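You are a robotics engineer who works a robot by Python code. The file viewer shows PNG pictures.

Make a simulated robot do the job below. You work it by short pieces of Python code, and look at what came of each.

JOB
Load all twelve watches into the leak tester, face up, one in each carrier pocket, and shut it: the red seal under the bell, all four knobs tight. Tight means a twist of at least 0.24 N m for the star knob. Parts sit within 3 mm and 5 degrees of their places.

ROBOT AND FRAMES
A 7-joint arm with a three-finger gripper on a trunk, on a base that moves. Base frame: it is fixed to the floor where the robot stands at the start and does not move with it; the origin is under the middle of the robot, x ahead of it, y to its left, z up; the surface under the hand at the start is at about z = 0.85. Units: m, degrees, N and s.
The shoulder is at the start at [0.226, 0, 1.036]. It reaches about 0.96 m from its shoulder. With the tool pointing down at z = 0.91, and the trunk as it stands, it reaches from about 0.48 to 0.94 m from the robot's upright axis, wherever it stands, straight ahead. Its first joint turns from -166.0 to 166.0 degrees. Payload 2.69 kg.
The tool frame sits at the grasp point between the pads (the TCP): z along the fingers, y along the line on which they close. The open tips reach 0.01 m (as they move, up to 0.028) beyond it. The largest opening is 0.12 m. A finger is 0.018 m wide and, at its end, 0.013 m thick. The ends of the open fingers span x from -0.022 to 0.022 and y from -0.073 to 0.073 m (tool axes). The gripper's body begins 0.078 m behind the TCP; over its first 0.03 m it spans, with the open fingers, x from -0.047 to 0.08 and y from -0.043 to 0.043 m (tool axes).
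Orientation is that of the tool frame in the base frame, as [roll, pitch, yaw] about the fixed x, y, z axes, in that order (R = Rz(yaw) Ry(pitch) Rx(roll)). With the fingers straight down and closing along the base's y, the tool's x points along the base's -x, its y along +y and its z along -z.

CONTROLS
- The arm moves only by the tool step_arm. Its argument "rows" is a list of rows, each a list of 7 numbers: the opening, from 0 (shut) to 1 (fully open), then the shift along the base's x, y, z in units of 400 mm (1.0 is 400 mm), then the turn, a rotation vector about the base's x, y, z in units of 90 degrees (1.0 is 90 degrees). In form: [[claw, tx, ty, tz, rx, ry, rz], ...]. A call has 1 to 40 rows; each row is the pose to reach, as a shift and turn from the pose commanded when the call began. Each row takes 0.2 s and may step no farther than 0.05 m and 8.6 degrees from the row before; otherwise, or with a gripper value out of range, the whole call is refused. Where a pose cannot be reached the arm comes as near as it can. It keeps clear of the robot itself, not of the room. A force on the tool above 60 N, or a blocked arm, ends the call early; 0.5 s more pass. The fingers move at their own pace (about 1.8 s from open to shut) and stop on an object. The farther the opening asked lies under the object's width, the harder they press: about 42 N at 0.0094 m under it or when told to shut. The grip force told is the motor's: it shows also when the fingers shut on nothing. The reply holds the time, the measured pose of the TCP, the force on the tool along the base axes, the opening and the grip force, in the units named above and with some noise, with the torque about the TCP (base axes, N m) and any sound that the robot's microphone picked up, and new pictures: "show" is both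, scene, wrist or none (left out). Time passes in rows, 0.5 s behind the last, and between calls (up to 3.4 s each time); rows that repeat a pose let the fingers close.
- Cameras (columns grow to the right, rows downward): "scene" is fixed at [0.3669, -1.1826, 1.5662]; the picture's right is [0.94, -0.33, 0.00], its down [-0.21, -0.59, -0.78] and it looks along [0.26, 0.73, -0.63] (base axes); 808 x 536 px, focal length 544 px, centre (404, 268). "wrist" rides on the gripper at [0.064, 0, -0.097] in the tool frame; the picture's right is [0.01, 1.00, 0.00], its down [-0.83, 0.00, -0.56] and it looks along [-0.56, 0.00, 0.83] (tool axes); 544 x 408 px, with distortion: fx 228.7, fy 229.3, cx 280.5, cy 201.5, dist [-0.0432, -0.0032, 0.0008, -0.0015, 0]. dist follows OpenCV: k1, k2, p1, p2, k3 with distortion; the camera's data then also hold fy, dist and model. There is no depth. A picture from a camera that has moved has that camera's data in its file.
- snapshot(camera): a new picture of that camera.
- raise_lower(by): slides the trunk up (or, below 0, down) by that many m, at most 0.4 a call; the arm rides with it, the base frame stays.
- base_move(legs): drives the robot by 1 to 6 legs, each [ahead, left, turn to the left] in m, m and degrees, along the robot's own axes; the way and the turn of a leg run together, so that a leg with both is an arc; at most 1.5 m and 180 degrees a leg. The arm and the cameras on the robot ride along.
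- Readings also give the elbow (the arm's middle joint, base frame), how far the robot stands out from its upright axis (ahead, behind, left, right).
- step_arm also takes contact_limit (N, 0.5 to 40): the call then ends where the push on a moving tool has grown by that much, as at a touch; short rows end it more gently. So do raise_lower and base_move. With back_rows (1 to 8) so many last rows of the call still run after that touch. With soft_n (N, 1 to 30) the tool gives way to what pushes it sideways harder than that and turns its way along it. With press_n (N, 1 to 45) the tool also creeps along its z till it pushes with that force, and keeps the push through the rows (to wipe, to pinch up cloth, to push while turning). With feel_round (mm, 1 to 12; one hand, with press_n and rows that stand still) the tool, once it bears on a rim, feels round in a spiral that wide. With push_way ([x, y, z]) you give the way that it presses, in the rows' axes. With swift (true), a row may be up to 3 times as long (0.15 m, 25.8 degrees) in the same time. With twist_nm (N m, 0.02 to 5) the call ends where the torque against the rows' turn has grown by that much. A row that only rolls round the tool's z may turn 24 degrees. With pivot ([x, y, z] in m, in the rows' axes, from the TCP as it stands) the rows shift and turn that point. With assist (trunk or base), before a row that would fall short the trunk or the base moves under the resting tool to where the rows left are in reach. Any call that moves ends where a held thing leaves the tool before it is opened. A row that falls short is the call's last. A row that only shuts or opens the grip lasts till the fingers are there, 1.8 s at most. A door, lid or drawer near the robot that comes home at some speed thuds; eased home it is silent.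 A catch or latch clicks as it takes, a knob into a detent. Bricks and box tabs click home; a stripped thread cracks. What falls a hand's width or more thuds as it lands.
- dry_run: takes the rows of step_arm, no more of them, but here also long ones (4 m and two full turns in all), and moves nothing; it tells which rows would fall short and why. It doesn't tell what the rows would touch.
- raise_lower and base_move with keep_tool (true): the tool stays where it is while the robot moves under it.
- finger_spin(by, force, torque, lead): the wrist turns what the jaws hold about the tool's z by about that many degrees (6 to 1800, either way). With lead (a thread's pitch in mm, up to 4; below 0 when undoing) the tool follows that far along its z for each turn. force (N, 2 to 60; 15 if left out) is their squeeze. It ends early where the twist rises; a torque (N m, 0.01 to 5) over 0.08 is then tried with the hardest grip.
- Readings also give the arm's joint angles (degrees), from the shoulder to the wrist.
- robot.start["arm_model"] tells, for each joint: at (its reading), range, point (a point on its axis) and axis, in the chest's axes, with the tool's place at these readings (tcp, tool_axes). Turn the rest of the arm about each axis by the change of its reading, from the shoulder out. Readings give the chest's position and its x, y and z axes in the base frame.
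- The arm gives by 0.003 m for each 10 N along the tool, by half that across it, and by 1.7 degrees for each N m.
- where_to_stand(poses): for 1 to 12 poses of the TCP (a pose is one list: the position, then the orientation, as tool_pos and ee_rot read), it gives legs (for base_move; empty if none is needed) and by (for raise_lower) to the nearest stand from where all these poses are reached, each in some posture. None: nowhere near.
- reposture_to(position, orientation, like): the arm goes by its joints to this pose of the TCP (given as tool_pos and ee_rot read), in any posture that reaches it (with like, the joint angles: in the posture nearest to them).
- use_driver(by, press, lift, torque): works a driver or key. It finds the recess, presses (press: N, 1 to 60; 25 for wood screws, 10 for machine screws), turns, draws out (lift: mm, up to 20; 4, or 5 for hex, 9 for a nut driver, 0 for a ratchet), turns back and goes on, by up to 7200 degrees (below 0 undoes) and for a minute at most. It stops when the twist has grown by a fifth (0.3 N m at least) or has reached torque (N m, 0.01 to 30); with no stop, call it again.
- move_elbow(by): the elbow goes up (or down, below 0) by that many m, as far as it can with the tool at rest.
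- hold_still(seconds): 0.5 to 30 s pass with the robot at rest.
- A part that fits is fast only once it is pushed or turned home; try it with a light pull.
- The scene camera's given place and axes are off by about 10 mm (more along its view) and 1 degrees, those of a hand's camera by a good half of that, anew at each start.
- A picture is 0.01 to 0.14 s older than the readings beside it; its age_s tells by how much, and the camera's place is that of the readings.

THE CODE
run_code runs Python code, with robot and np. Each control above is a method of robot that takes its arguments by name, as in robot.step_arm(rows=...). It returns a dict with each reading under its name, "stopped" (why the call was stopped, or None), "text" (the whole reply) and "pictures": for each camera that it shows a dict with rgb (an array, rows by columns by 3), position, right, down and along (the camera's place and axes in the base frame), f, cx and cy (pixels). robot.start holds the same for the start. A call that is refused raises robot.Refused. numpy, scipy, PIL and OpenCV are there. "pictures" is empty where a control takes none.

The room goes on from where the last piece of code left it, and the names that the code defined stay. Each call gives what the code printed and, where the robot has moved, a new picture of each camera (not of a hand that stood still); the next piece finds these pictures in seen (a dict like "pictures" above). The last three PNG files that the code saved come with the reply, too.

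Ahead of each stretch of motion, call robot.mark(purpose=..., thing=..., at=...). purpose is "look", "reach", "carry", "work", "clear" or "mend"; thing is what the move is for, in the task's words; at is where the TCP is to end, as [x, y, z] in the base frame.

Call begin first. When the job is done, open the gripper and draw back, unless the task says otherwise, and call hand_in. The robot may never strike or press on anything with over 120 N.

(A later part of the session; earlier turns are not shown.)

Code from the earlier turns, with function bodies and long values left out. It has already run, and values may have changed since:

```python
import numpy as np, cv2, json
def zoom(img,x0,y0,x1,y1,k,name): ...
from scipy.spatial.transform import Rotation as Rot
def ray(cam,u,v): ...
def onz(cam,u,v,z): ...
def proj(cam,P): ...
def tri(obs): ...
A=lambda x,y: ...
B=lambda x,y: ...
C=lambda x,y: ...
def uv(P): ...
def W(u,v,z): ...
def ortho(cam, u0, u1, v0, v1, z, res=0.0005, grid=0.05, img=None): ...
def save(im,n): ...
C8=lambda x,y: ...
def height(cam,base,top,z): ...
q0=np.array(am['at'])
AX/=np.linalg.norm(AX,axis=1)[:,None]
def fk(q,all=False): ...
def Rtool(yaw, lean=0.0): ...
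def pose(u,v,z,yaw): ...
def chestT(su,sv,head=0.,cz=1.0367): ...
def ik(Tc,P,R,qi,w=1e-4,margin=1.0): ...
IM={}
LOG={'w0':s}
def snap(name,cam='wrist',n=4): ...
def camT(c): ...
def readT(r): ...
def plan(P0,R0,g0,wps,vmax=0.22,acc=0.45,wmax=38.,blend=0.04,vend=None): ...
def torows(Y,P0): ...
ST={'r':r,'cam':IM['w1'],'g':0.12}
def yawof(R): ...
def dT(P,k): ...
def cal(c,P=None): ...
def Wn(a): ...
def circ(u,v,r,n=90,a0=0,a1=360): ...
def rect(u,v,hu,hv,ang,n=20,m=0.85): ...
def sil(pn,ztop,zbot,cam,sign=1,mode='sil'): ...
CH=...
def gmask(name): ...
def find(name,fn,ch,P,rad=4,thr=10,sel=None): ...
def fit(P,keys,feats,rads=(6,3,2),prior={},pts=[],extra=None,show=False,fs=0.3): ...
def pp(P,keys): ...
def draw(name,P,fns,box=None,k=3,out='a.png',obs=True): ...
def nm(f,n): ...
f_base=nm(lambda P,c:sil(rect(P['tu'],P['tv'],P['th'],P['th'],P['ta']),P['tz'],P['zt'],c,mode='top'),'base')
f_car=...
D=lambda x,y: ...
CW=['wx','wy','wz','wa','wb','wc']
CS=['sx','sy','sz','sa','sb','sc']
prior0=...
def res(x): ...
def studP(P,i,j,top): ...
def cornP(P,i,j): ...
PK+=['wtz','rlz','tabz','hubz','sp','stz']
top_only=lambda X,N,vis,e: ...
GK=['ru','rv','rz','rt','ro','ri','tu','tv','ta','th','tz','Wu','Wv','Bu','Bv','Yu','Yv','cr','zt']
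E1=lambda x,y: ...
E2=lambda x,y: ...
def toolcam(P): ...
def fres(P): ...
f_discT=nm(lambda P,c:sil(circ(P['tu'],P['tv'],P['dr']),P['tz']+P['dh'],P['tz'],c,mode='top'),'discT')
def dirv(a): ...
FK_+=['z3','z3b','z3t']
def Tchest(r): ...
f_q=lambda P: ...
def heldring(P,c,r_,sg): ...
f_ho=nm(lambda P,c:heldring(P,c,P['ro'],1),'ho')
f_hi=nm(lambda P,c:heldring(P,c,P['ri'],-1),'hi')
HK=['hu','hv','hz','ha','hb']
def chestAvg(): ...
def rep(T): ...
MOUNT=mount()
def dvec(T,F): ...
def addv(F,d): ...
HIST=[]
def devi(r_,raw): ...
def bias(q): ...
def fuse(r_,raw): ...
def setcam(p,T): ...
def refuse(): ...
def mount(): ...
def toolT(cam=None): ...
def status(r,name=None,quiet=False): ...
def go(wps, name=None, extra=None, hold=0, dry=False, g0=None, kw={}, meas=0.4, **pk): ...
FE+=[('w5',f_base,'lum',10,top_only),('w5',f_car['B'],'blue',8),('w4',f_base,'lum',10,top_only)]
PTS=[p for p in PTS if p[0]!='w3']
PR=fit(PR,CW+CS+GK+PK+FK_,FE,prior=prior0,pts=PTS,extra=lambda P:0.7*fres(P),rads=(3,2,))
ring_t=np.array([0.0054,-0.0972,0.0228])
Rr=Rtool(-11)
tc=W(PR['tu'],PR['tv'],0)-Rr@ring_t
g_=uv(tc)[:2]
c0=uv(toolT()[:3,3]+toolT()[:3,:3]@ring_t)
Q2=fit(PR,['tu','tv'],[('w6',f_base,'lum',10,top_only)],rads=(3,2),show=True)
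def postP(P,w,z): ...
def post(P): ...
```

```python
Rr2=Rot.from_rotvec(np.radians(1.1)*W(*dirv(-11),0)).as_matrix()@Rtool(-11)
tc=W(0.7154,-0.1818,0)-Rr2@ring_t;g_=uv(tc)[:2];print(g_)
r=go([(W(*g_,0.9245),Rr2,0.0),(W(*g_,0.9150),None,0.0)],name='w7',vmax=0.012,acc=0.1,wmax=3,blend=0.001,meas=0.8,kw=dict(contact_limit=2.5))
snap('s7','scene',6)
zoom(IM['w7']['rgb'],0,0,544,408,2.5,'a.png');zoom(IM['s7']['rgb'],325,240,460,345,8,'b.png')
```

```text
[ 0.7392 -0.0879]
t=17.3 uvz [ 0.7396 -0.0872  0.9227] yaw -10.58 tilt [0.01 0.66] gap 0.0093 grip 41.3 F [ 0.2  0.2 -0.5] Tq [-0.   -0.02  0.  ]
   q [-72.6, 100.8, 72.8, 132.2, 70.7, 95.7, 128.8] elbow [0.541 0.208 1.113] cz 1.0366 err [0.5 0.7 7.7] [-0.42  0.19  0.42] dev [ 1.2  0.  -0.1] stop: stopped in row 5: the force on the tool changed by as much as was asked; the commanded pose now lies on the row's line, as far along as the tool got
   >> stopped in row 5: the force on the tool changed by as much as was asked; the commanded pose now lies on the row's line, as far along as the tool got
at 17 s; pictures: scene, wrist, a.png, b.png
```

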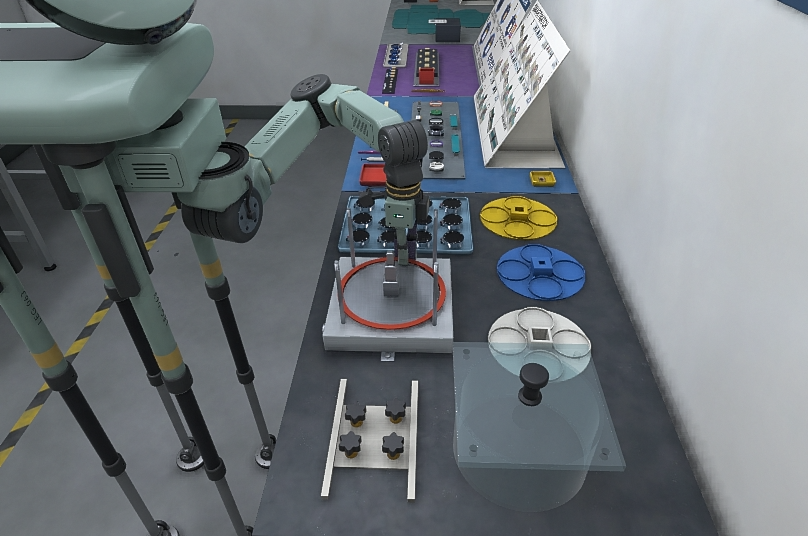

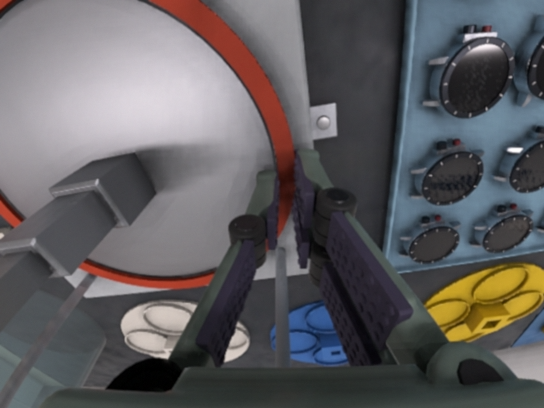

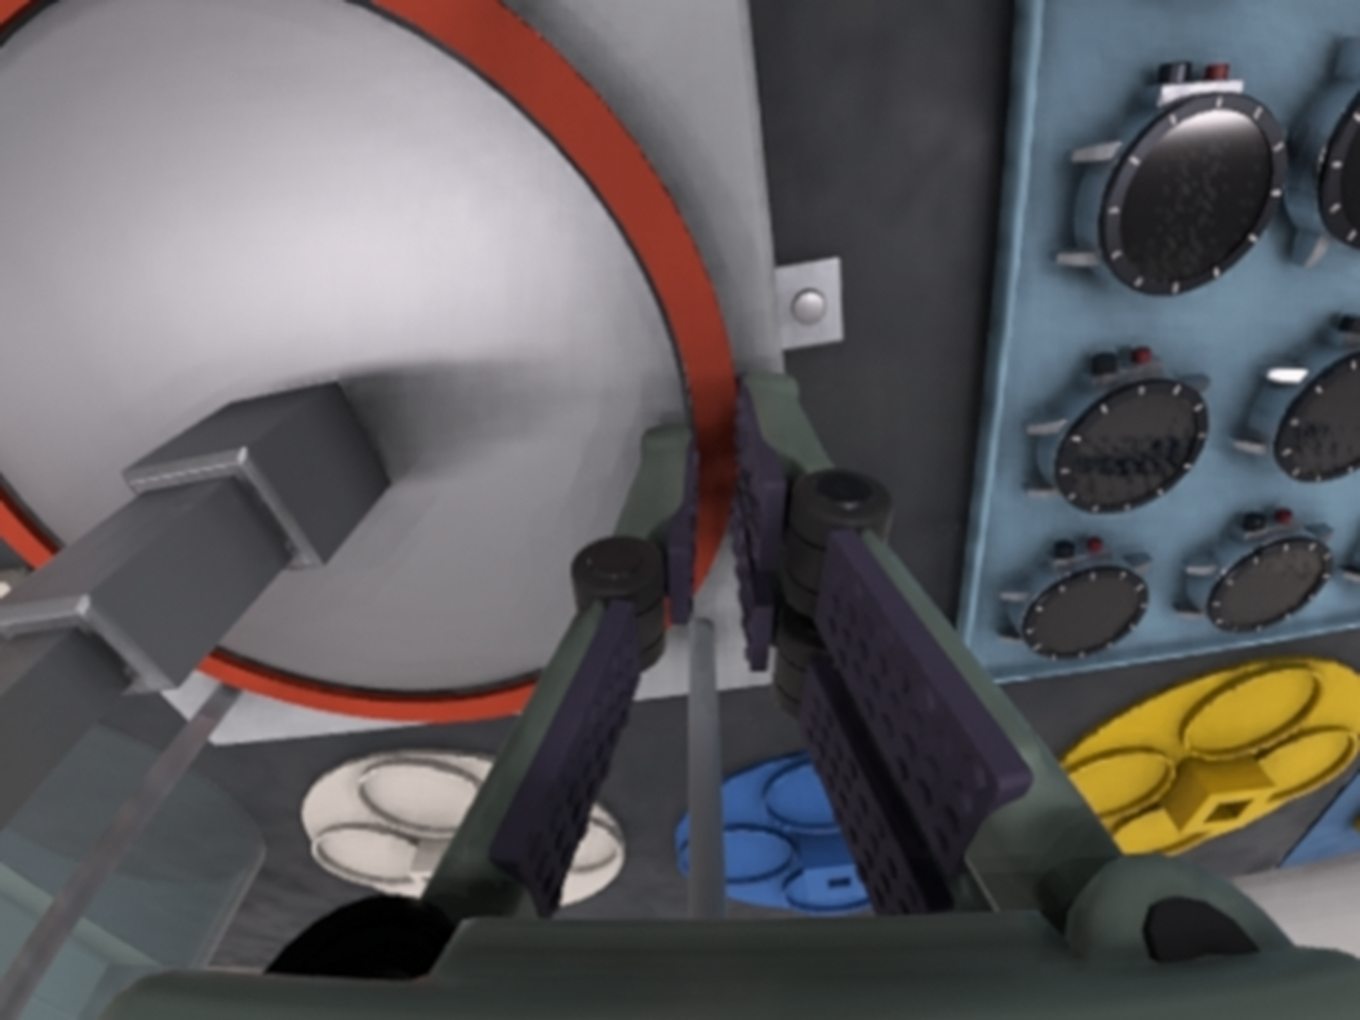

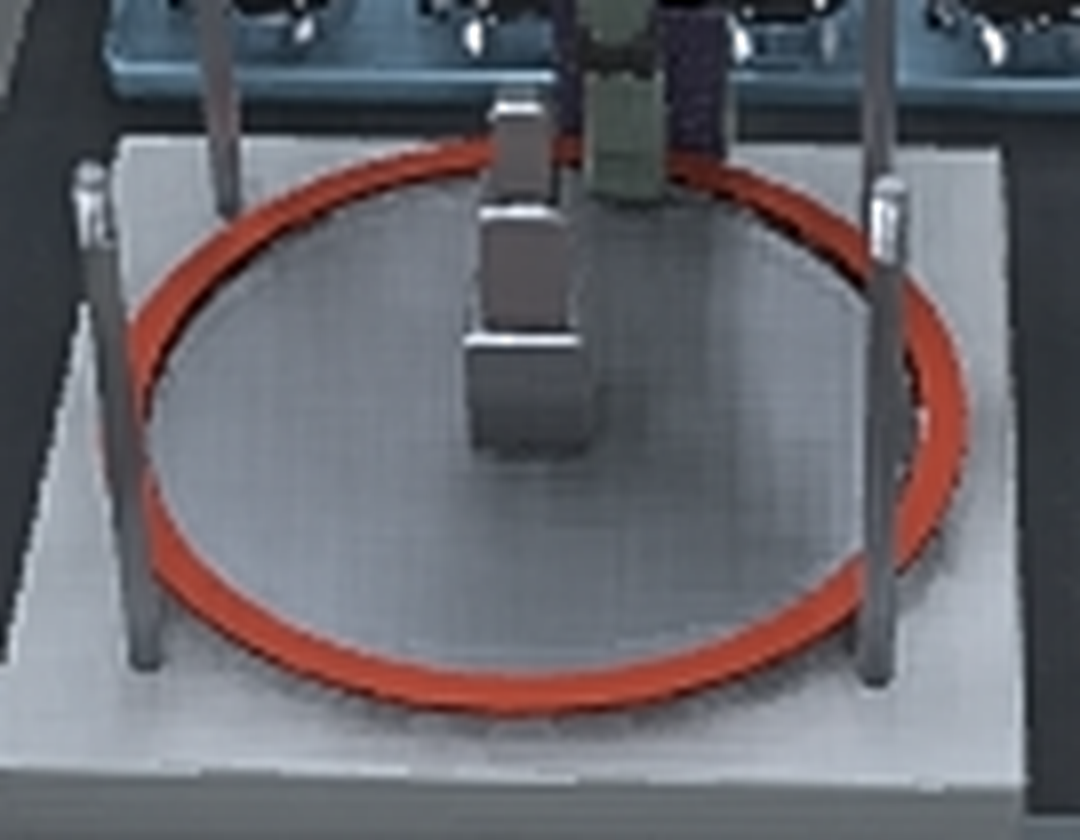

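```python
c0=uv(toolT()[:3,3]+toolT()[:3,:3]@ring_t);PR.update(hu=c0[0],hv=c0[1],hz=c0[2]);print(c0,PR['tu'],PR['tv'])
for n in ['w7','s7']:
    Q=fit(PR,HK,[(n,f,'red',15,top_only) for f in (f_ho,f_hi)],rads=(3,2),prior={'ha':(0,0.003),'hb':(0.012,0.003),'hz':(c0[2],0.0005)});pp(Q,HK)
Q2=fit(PR,['tu','tv'],[('w7',f_base,'lum',10,top_only)],rads=(3,2),show=True);pp(Q2,['tu','tv'])
Q2=fit(PR,['tu','tv','dr'],[('w7',f_discT,'lum',8)],rads=(3,2),show=True);pp(Q2,['tu','tv','dr'])
Q3=fit(PR,['tu','tv','dr','dh'],[('w7',f_discT,'lum',8),('w5',f_discT,'lum',4),('w1',f_discT,'lum',4),('w2',f_discT,'lum',4),('w3',f_discT,'lum',4)],rads=(3,2),show=True);pp(Q3,['tu','tv','dr','dh'])
draw('w7',Q2,[f_discT],box=(0,0,340,330),k=4,out='a.png');
```

```text
[ 0.7165 -0.1815  0.8988] 0.7151591666438631 -0.18196001077194154
hu=0.7165(0.1) hv=-0.1817(0.1) hz=0.8994(0.3) ha=-0.0018(2.3) hb=0.0033(2.3)
hu=0.7155(0.1) hv=-0.1815(0.8) hz=0.8983(0.7) ha=-0.0040(2.1) hb=0.0069(2.0)
   w7 base 23 med -0.08 mad 0.17
tu=0.7167(0.1) tv=-0.1816(0.1)
   w7 discT 38 med -0.00 mad 0.10
tu=0.7172(0.1) tv=-0.1847(0.1) dr=0.0928(0.1)
   w7 discT 11 med 0.29 mad 0.33
   w5 discT 55 med 0.47 mad 0.89
   w1 discT 50 med -0.05 mad 0.13
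   w2 discT 28 med -0.09 mad 0.45
   w3 discT 23 med -0.41 mad 0.77
tu=0.7146(0.1) tv=-0.1826(0.1) dr=0.0907(0.0) dh=0.0036(0.1)
at 17 s; pictures: a.png
```

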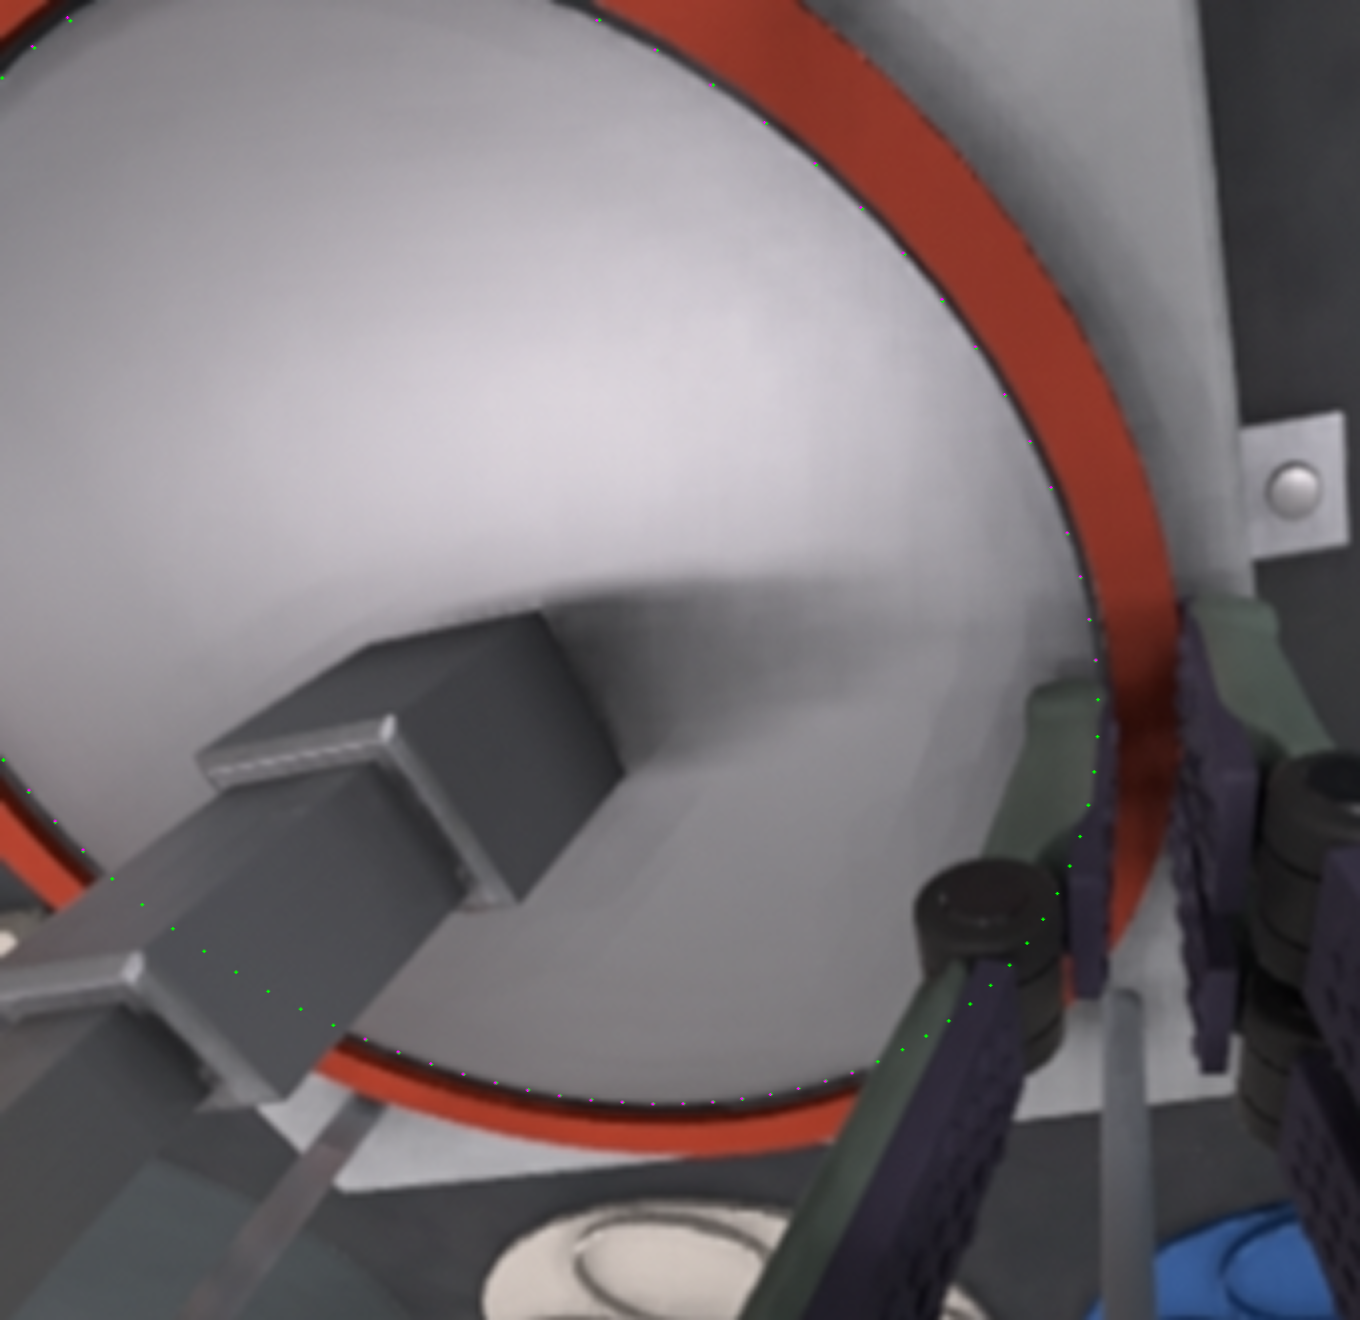

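```python
robot.mark(purpose='clear',thing='red seal',at=list(W(0.742,-0.08,1.0)))
T=toolT();p=uv(T[:3,3])
r=go([(W(p[0],p[1],p[2]+0.0003),None,0.0)],extra=[0.020],name='w8',meas=1.0)
snap('s8','scene',6)
zoom(IM['w8']['rgb'],0,0,544,408,2.5,'a.png');zoom(IM['s8']['rgb'],325,240,460,345,8,'b.png')
for n in ['w8','s8']:
    Q=dict(PR);Q.update(hz=0.893,hu=0.716,hv=-0.182);Q=fit(Q,HK,[(n,f,'red',15,top_only) for f in (f_ho,f_hi)],rads=(4,3,2));pp(Q,HK)
```

```text
t=18.0 uvz [ 0.7393 -0.086   0.9232] yaw -10.59 tilt [-0.01  1.01] gap 0.02 grip 0.1 F [-1.1  0.6  1.9] Tq [-0.02  0.    0.07]
   q [-72.6, 101.0, 72.8, 132.2, 70.7, 95.9, 128.8] elbow [0.541 0.213 1.116] cz 1.0366 err [-0.3  1.2  0.2] [ 0.35  0.02 -0.01] dev [ 1.2  0.  -0. ] stop: None
hu=0.7157(0.2) hv=-0.1808(0.1) hz=0.8927(0.3) ha=0.0018(2.1) hb=-0.0023(2.2)
hu=0.7151(0.2) hv=-0.1774(1.4) hz=0.8896(1.2) ha=-0.0003(2.3) hb=0.0059(2.8)
at 18 s; pictures: scene, wrist, a.png, b.png
```

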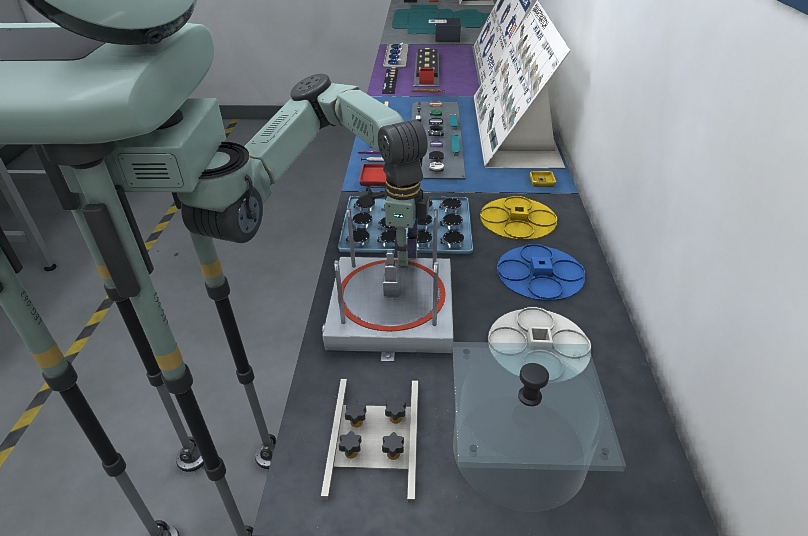

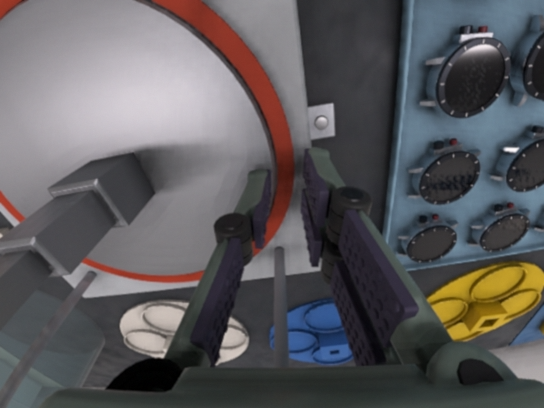

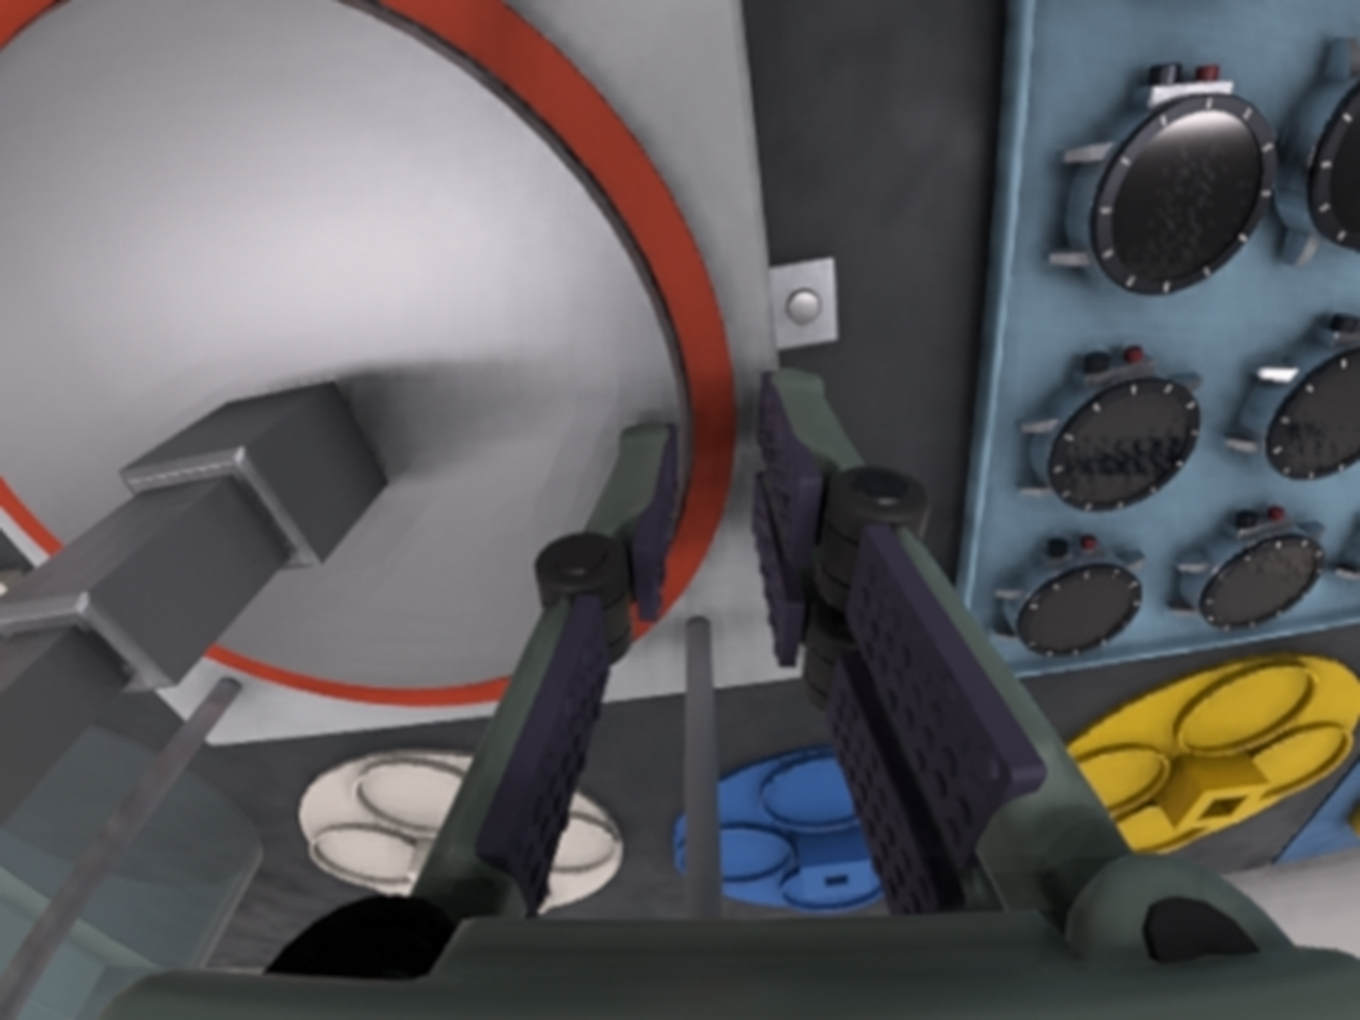

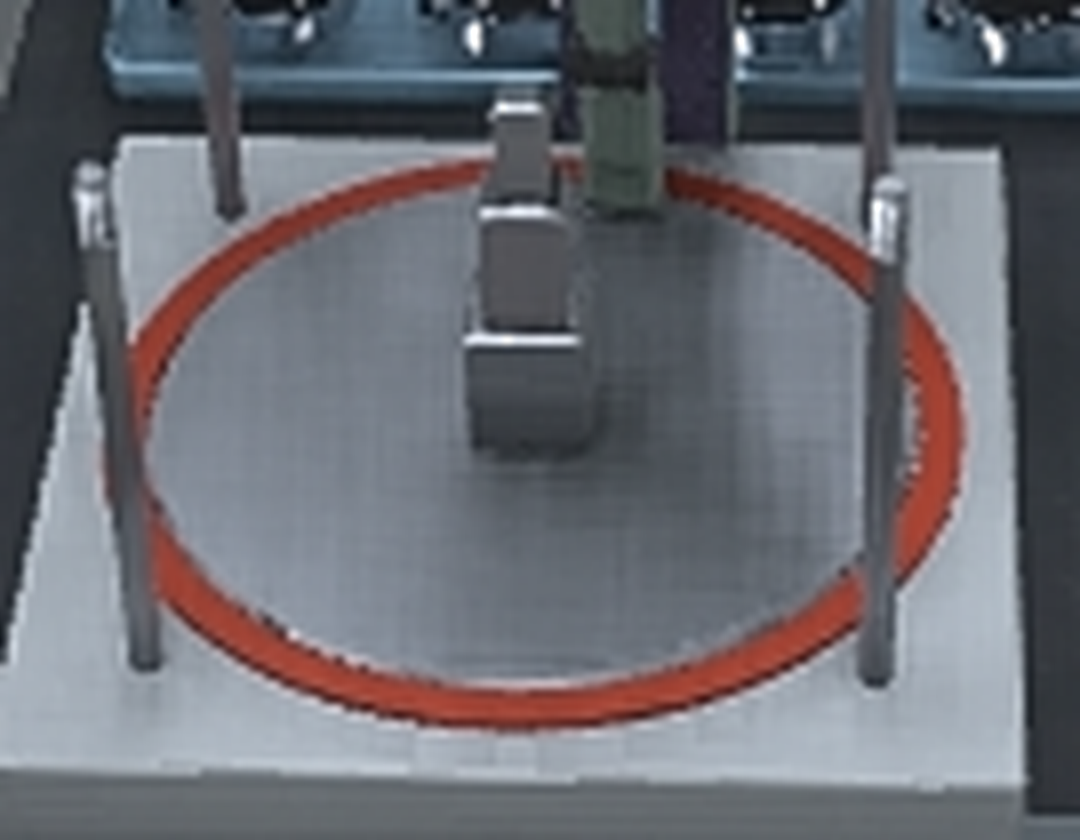

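```python
PR['dh']=0.005
zoom(IM['w6']['rgb'],395,10,544,130,9,'a.png');zoom(IM['w7']['rgb'],395,120,544,275,8,'b.png')
save(ortho(cal('w0'),0.58,0.9,-0.02,0.23,PR['wtz'],res=0.00025,grid=0.02),'c.png')
```

```text
at 18 s; pictures: a.png, b.png, c.png
```

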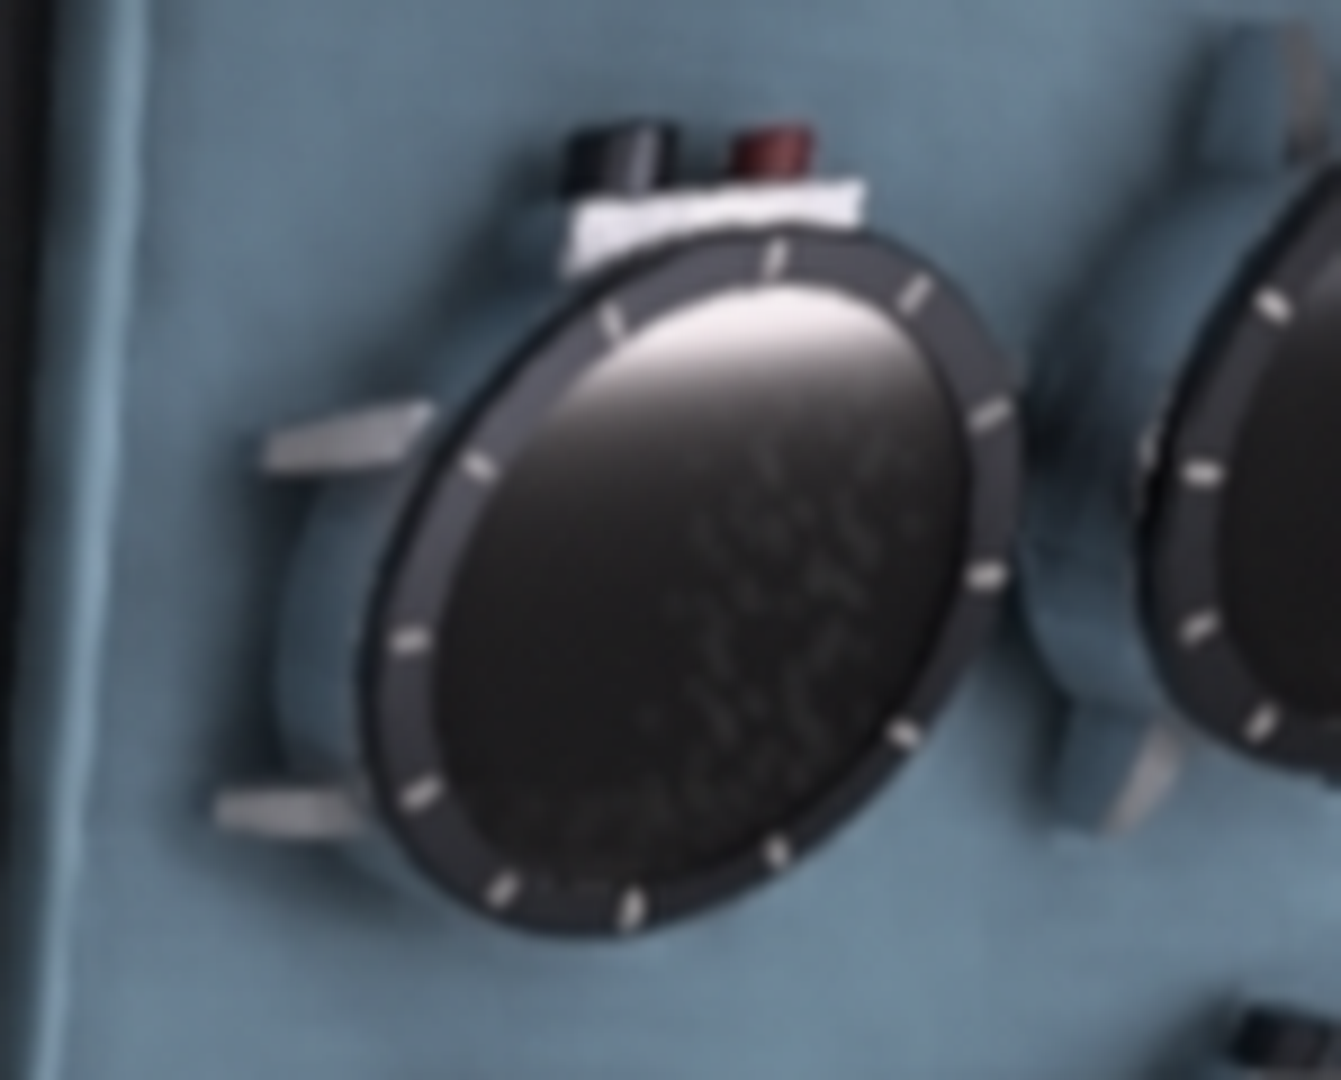

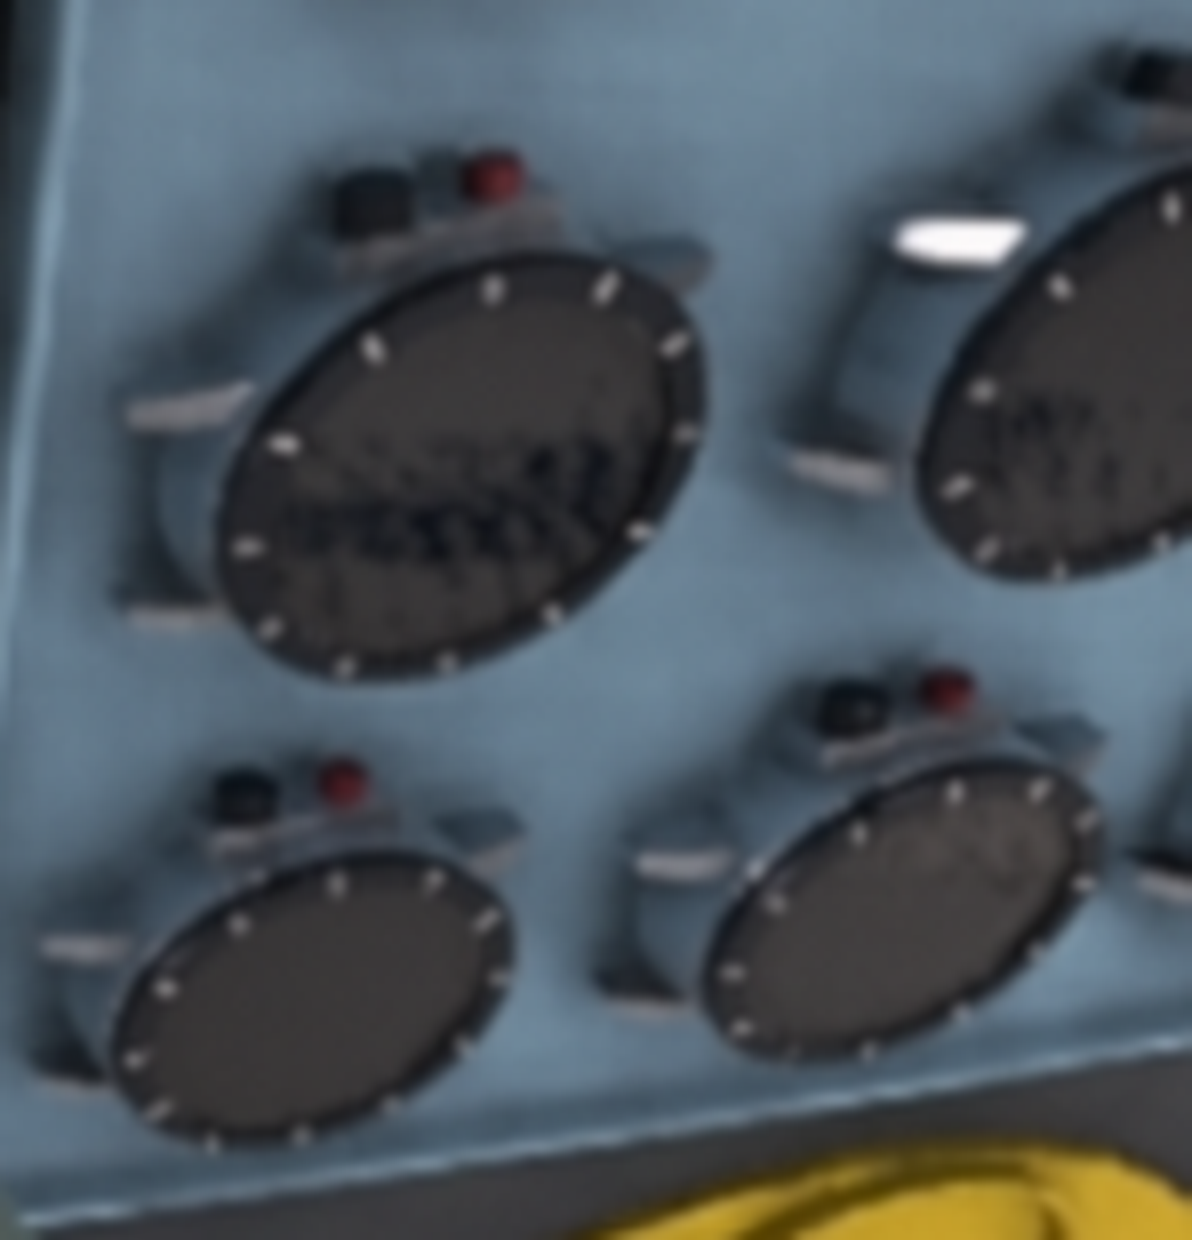

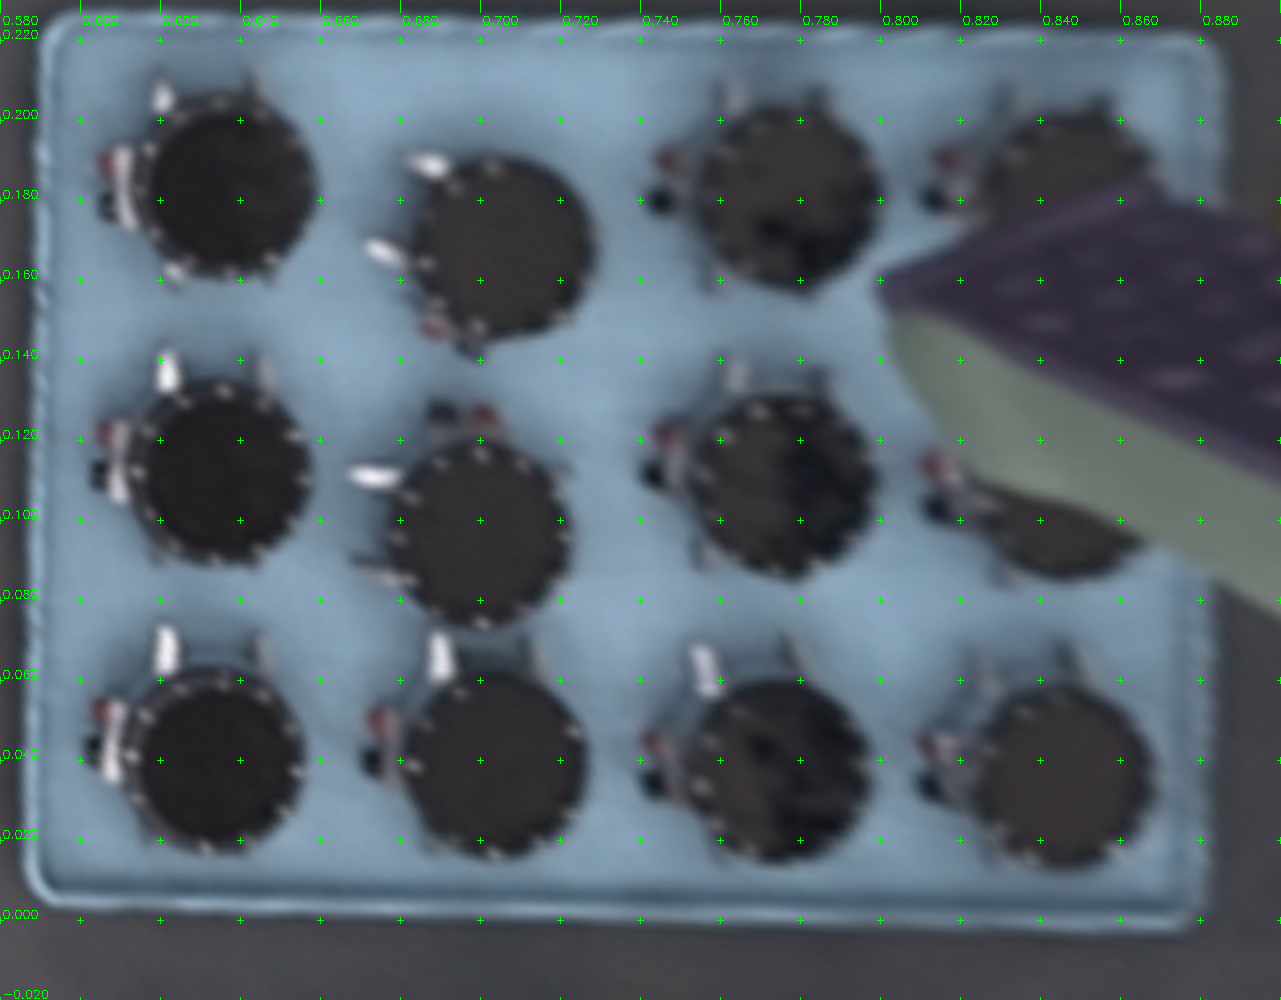

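```python
W0_={'11':(0.6345,0.0395,0),'12':(0.6355,0.111,0),'13':(0.6365,0.183,3),'21':(0.704,0.038,2),'22':(0.700,0.0965,-83),'23':(0.706,0.168,68),
     '31':(0.7745,0.037,9),'32':(0.776,0.109,2),'33':(0.7775,0.181,3),'41':(0.8455,0.036,6),'42':(0.846,0.107,7),'43':(0.848,0.180,3)}
for k,(a,b,c) in W0_.items(): PR['u'+k],PR['v'+k],PR['a'+k]=a,b,np.radians(c)
PR.update(wr=0.0225,wz1=0.868,wbt=0.002)
def mkw(k): return nm(lambda P,c:sil(circ(P['u'+k],P['v'+k],P['wr'],48),P['wz1'],P['wz1']-P['wbt'],c),'w'+k)
f_w={k:mkw(k) for k in W0_}
CH['nb']=lambda I:-(I[...,2]*0.7+I[...,1]*0.3)
WK=[c+k for k in W0_ for c in 'uv']
FW=[(n,f_w[k],'nb',12) for n in ['w0','w1','w6','s0'] for k in W0_]
Q=fit(PR,WK+['wr','wz1'],FW,rads=(3,2,1.5));pp(Q,WK+['wr','wz1']);PR=Q
# pockets: dark line of the rim; hubs
PR.update(Wa=np.radians(-2.5),Ba=np.radians(0),Ya=np.radians(-6),pr=0.0565,pR=0.033,ph=0.007,hh=0.03,hbw=0.019)
def pock(P,k,i): a=P[k+'a']+i*np.pi/2;return np.array([P[k+'u']+P['pr']*np.cos(a),P[k+'v']+P['pr']*np.sin(a)])
f_p={(k,i):nm((lambda k,i:lambda P,c:sil(circ(*pock(P,k,i),P['pR'],48),P['zt']+P['ph'],0,c,mode='top'))(k,i),'p%s%d'%(k,i)) for k in 'WBY' for i in range(4)}
f_hub={k:nm((lambda k:lambda P,c:sil(rect(P[k+'u'],P[k+'v'],P['hbw'],P['hbw'],P[k+'a'],8),P['zt']+P['hh'],0,c,mode='top'))(k),'hub'+k) for k in 'WBY'}
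draw('w1',PR,list(f_p.values())+list(f_hub.values()),box=(110,130,420,240),k=4.4,out='a.png',obs=False);
draw('s0',PR,list(f_p.values())+list(f_hub.values()),box=(470,185,600,390),k=6,out='b.png',obs=False);
draw('w6',PR,list(f_p.values())+list(f_hub.values())+list(f_w.values()),box=(380,10,544,350),k=4,out='c.png',obs=False);
for z in (0.965,0.97,0.975):
    print(z,[uv(onz(cal('s0'),*B(*p),z))[:2] for p in [(653,46),(672,524),(1343,543),(706,87),(735,472),(1258,486)]])
print(uv(tri([(cal('s0'),*B(1343,543)),(cal('w5'),*D(770,785))])[0]),uv(tri([(cal('s0'),*B(672,524)),(cal('w2'),*D(262,742)),(cal('w5'),*D(335,603))])[0]),tri([(cal('s0'),*B(653,46)),(cal('w2'),*D(798,716)),(cal('w1'),*D(52,286))]))
```

```text
u11=0.6325(0.1) v11=0.0405(0.1) u12=0.6340(0.1) v12=0.1123(0.1) u13=0.6353(0.1) v13=0.1841(0.1) u21=0.7037(0.1) v21=0.0392(0.1) u22=0.6996(0.1) v22=0.0968(0.1) u23=0.7053(0.1) v23=0.1685(0.1) u31=0.7743(0.1) v31=0.0377(0.1) u32=0.7758(0.1) v32=0.1094(0.1) u33=0.7765(0.1) v33=0.1808(0.1) u41=0.8450(0.1) v41=0.0363(0.1) u42=0.8464(0.1) v42=0.1081(0.1) u43=0.8474(0.1) v43=0.1796(0.1) wr=0.0231(0.0) wz1=0.8704(0.0)
0.965 [array([ 0.8205, -0.3796]), array([ 0.8167, -0.5839]), array([ 1.0216, -0.5873]), array([ 0.8393, -0.4006]), array([ 0.8376, -0.5653]), array([ 1.0009, -0.5678])]
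0.97 [array([ 0.82  , -0.3844]), array([ 0.8163, -0.5871]), array([ 1.0195, -0.5904]), array([ 0.8387, -0.4053]), array([ 0.837 , -0.5686]), array([ 0.999 , -0.5711])]
0.975 [array([ 0.8196, -0.3893]), array([ 0.8159, -0.5902]), array([ 1.0174, -0.5935]), array([ 0.8381, -0.41  ]), array([ 0.8364, -0.5719]), array([ 0.997 , -0.5744])]
[ 1.1121 -0.4455  0.8592] [ 0.814  -0.5848  0.9629] (array([ 0.6279, -0.6509,  0.9629]), [array([-0.6,  2.4]), array([3.1, 4.1]), array([ 0.1, -0.8])])
at 18 s; pictures: a.png, b.png, c.png
```

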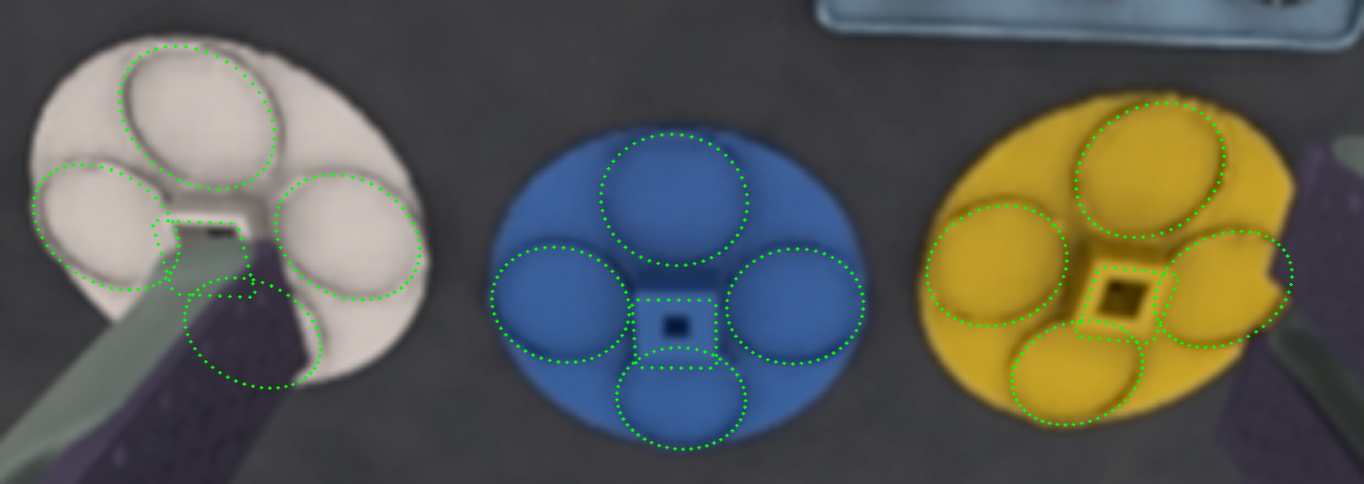

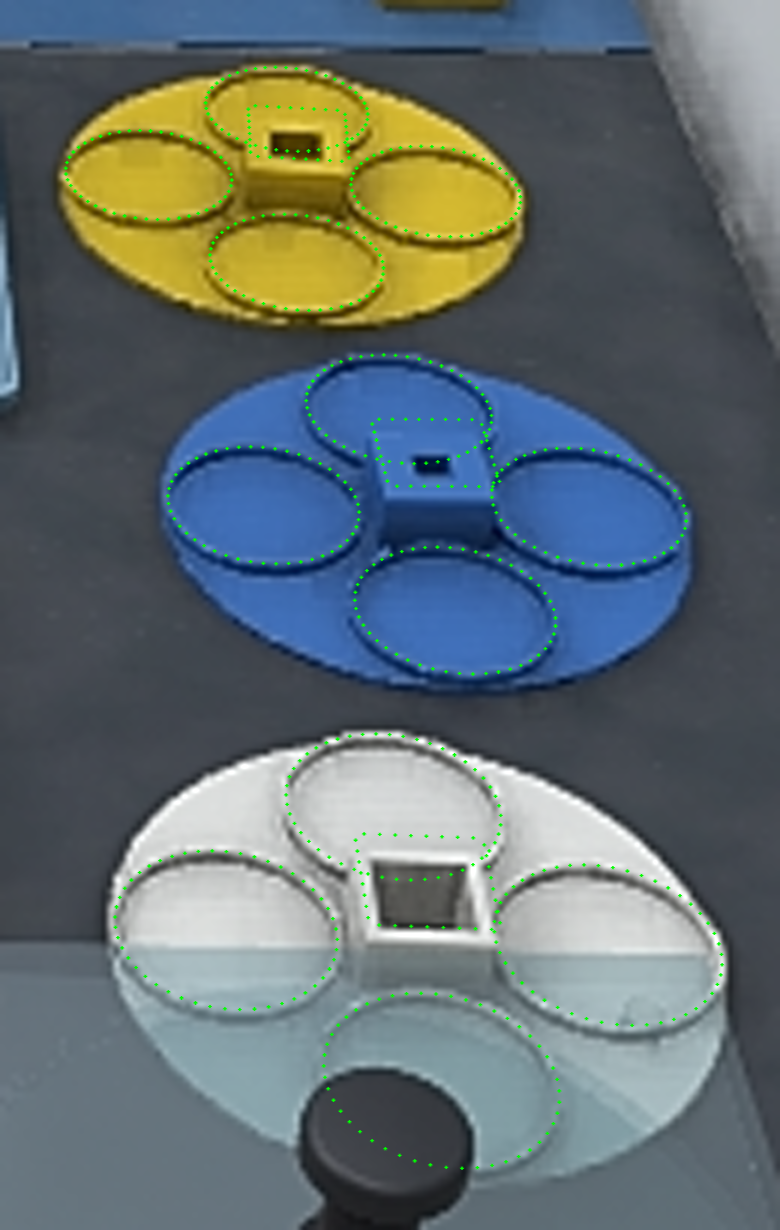

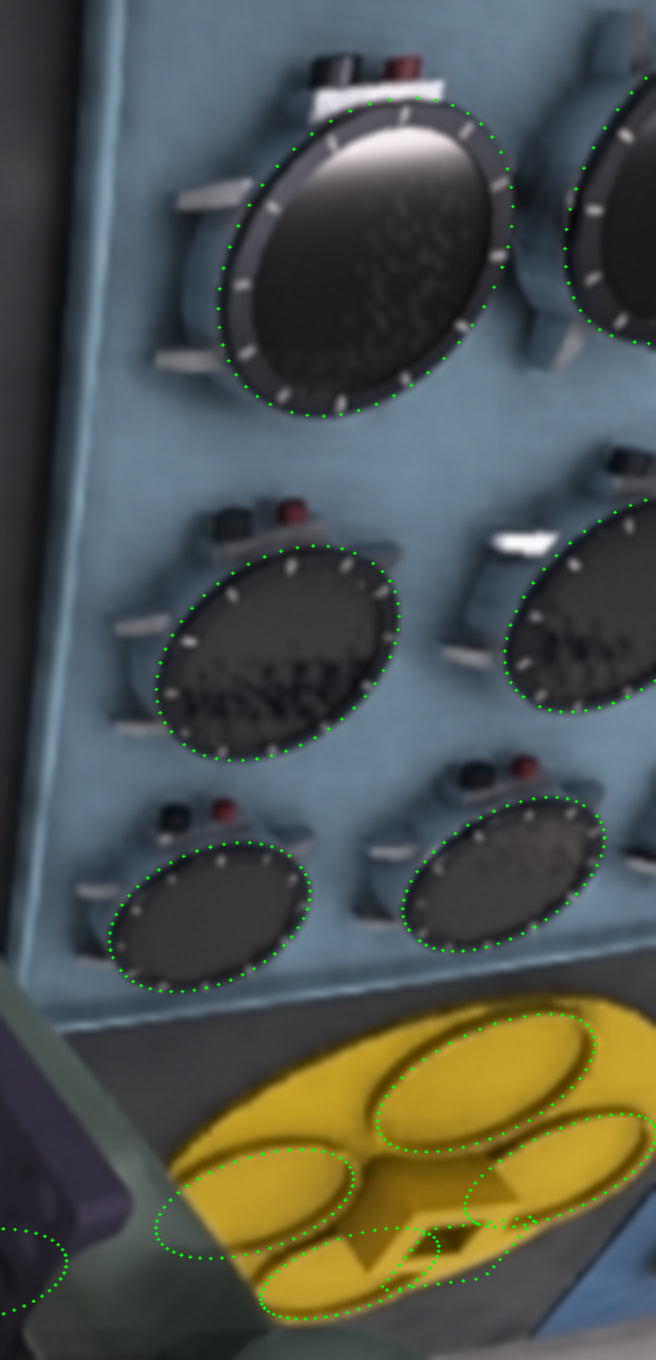

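```python
def jac(q):
    T,pts=fk(q,True);J=np.zeros((6,7));M=np.eye(3)
    for i in range(7):
        a=M@AX[i];J[:3,i]=np.cross(a,T[:3,3]-pts[i]);J[3:,i]=a;M=M@Rot.from_rotvec(AX[i]*np.radians(q[i]-q0[i])).as_matrix()
    return T,J,pts
def simarm(q,poses,n=25):
    Tc=Tchest(ST['r']);q=np.array(q,float);out=[]
    for P,R in poses:
        Ta=Tc@fk(q);Tb=np.eye(4);Tb[:3,:3]=R;Tb[:3,3]=P;d=dvec(Tb,Ta)
        for t in np.linspace(0,1,n+1)[1:]:
            Td=np.linalg.inv(Tc)@addv(Ta,d*t)
            for it in range(3):
                T,J,pts=jac(q);q=q+np.degrees(J.T@np.linalg.solve(J@J.T+1e-5*np.eye(6),dvec(Td,T)))
        T,J,pts=jac(q);out.append((q.copy(),(Tc[:3,:3]@pts.T).T+Tc[:3,3]))
    return out
def studclear(pts):
    best=9
    for a,b in [(1,3),(3,5)]:
        X=pts[a]+np.linspace(0,1,40)[:,None]*(pts[b]-pts[a])
        for i in (-1,1):
            for j in (-1,1): best=min(best,np.linalg.norm(X-studP(PR,i,j,1),axis=1).min())
    return best
o=simarm(LOG['w5']['joint angles'],[(W(0.739,-0.0876,1.088),Rtool(-11)),(W(0.739,-0.0876,0.93),Rtool(-11))]);print(o[-1][0].round(1),uv(o[-1][1][3]),LOG['w6']['joint angles'])
o=simarm(LOG['w1']['joint angles'],[(W(0.72,-0.38,1.1),Rtool(-6)),(W(0.712,-0.405,0.99),Rtool(-6)),(W(0.72,-0.377,0.885),Rtool(-12))]);print(o[1][0].round(1),uv(o[1][1][3]),LOG['w2']['joint angles'],o[-1][0].round(1),LOG['w4']['joint angles'],studclear(o[-1][1]))
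seq=[(W(0.745,-0.06,1.0),Rtool(-11)),(W(0.8,0.05,1.0),Rtool(90)),(W(0.847,0.18,0.894),Rtool(183))]
names=['a','b','w43']
for k,i,y in [('Y',0,174),('Y',1,264),('B',0,180),('B',3,270),('W',0,178),('W',3,268),('W',2,178)]:
    seq+=[(W(*pock(PR,k,i),0.894),Rtool(y)),(W(0.775,0.11,0.894),Rtool(183))];names+=[k+str(i),'w32']
for n_,(q,pts) in zip(names,simarm(LOG['w8']['joint angles'],seq)): print(n_,q.round(0),uv(pts[3]).round(3),'stud dist %.3f'%studclear(pts))
```

```text
[-64.5  81.4  62.2 131.7  77.5 116.4 123.3] [0.5861 0.1947 0.9988] [-72.9, 100.8, 71.5, 131.7, 69.5, 96.1, 129.8]
[-21.4 130.5  85.9 111.9  50.6  79.   98.2] [ 0.6713 -0.0486  1.2722] [-17.5, 110.8, 74.1, 112.2, 64.6, 95.9, 87.3] [-22.1 123.7  95.8 120.7  62.3  69.1 100.6] [-21.7, 102.4, 83.5, 120.5, 76.2, 89.5, 93.0] 0.13773421319324536
a [-75. 104.  63. 124.  63. 103. 135.] [0.523 0.209 1.141] stud dist 0.213
b [-84. 118.  78. 110.  60.  91.  62.] [0.469 0.194 1.211] stud dist 0.225
w43 [-80. 119. 104.  95.  61.  76. -10.] [0.493 0.193 1.203] stud dist 0.221
Y0 [-37. 104. 111.  34.  65.  90.  11.] [0.706 0.07  1.112] stud dist 0.117
w32 [-90. 125.  98. 116.  60.  70. -20.] [0.438 0.182 1.239] stud dist 0.229
Y1 [-47. 111. 122.  47.  53.  84. -75.] [0.659 0.115 1.149] stud dist 0.156
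w32 [-90. 126.  98. 116.  60.  69. -20.] [0.438 0.18  1.242] stud dist 0.229
B0 [-27. 108. 112.  50.  62.  86. -18.] [0.727 0.015 1.137] stud dist 0.099
w32 [-90. 126.  99. 116.  59.  69. -20.] [0.438 0.179 1.243] stud dist 0.229
B3 [ -29.  122.  124.   72.   47.   73. -116.] [0.696 0.011 1.21 ] stud dist 0.135
w32 [-90. 126.  99. 116.  59.  68. -19.] [0.439 0.177 1.245] stud dist 0.229
W0 [-13. 111. 113.  59.  60.  83. -38.] [ 0.744 -0.071  1.155] stud dist 0.084
w32 [-90. 127.  99. 116.  59.  68. -19.] [0.439 0.176 1.247] stud dist 0.229
W3 [  -8.  123.  126.   73.   45.   72. -134.] [ 0.719 -0.098  1.217] stud dist 0.122
w32 [-90. 127. 100. 116.  58.  68. -19.] [0.44  0.174 1.25 ] stud dist 0.228
W2 [-26. 122. 110.  92.  57.  73. -52.] [ 0.698 -0.007  1.218] stud dist 0.135
w32 [-90. 127. 100. 116.  58.  67. -19.] [0.44  0.173 1.251] stud dist 0.228
at 18 s; pictures: none, as the robot has not moved
```

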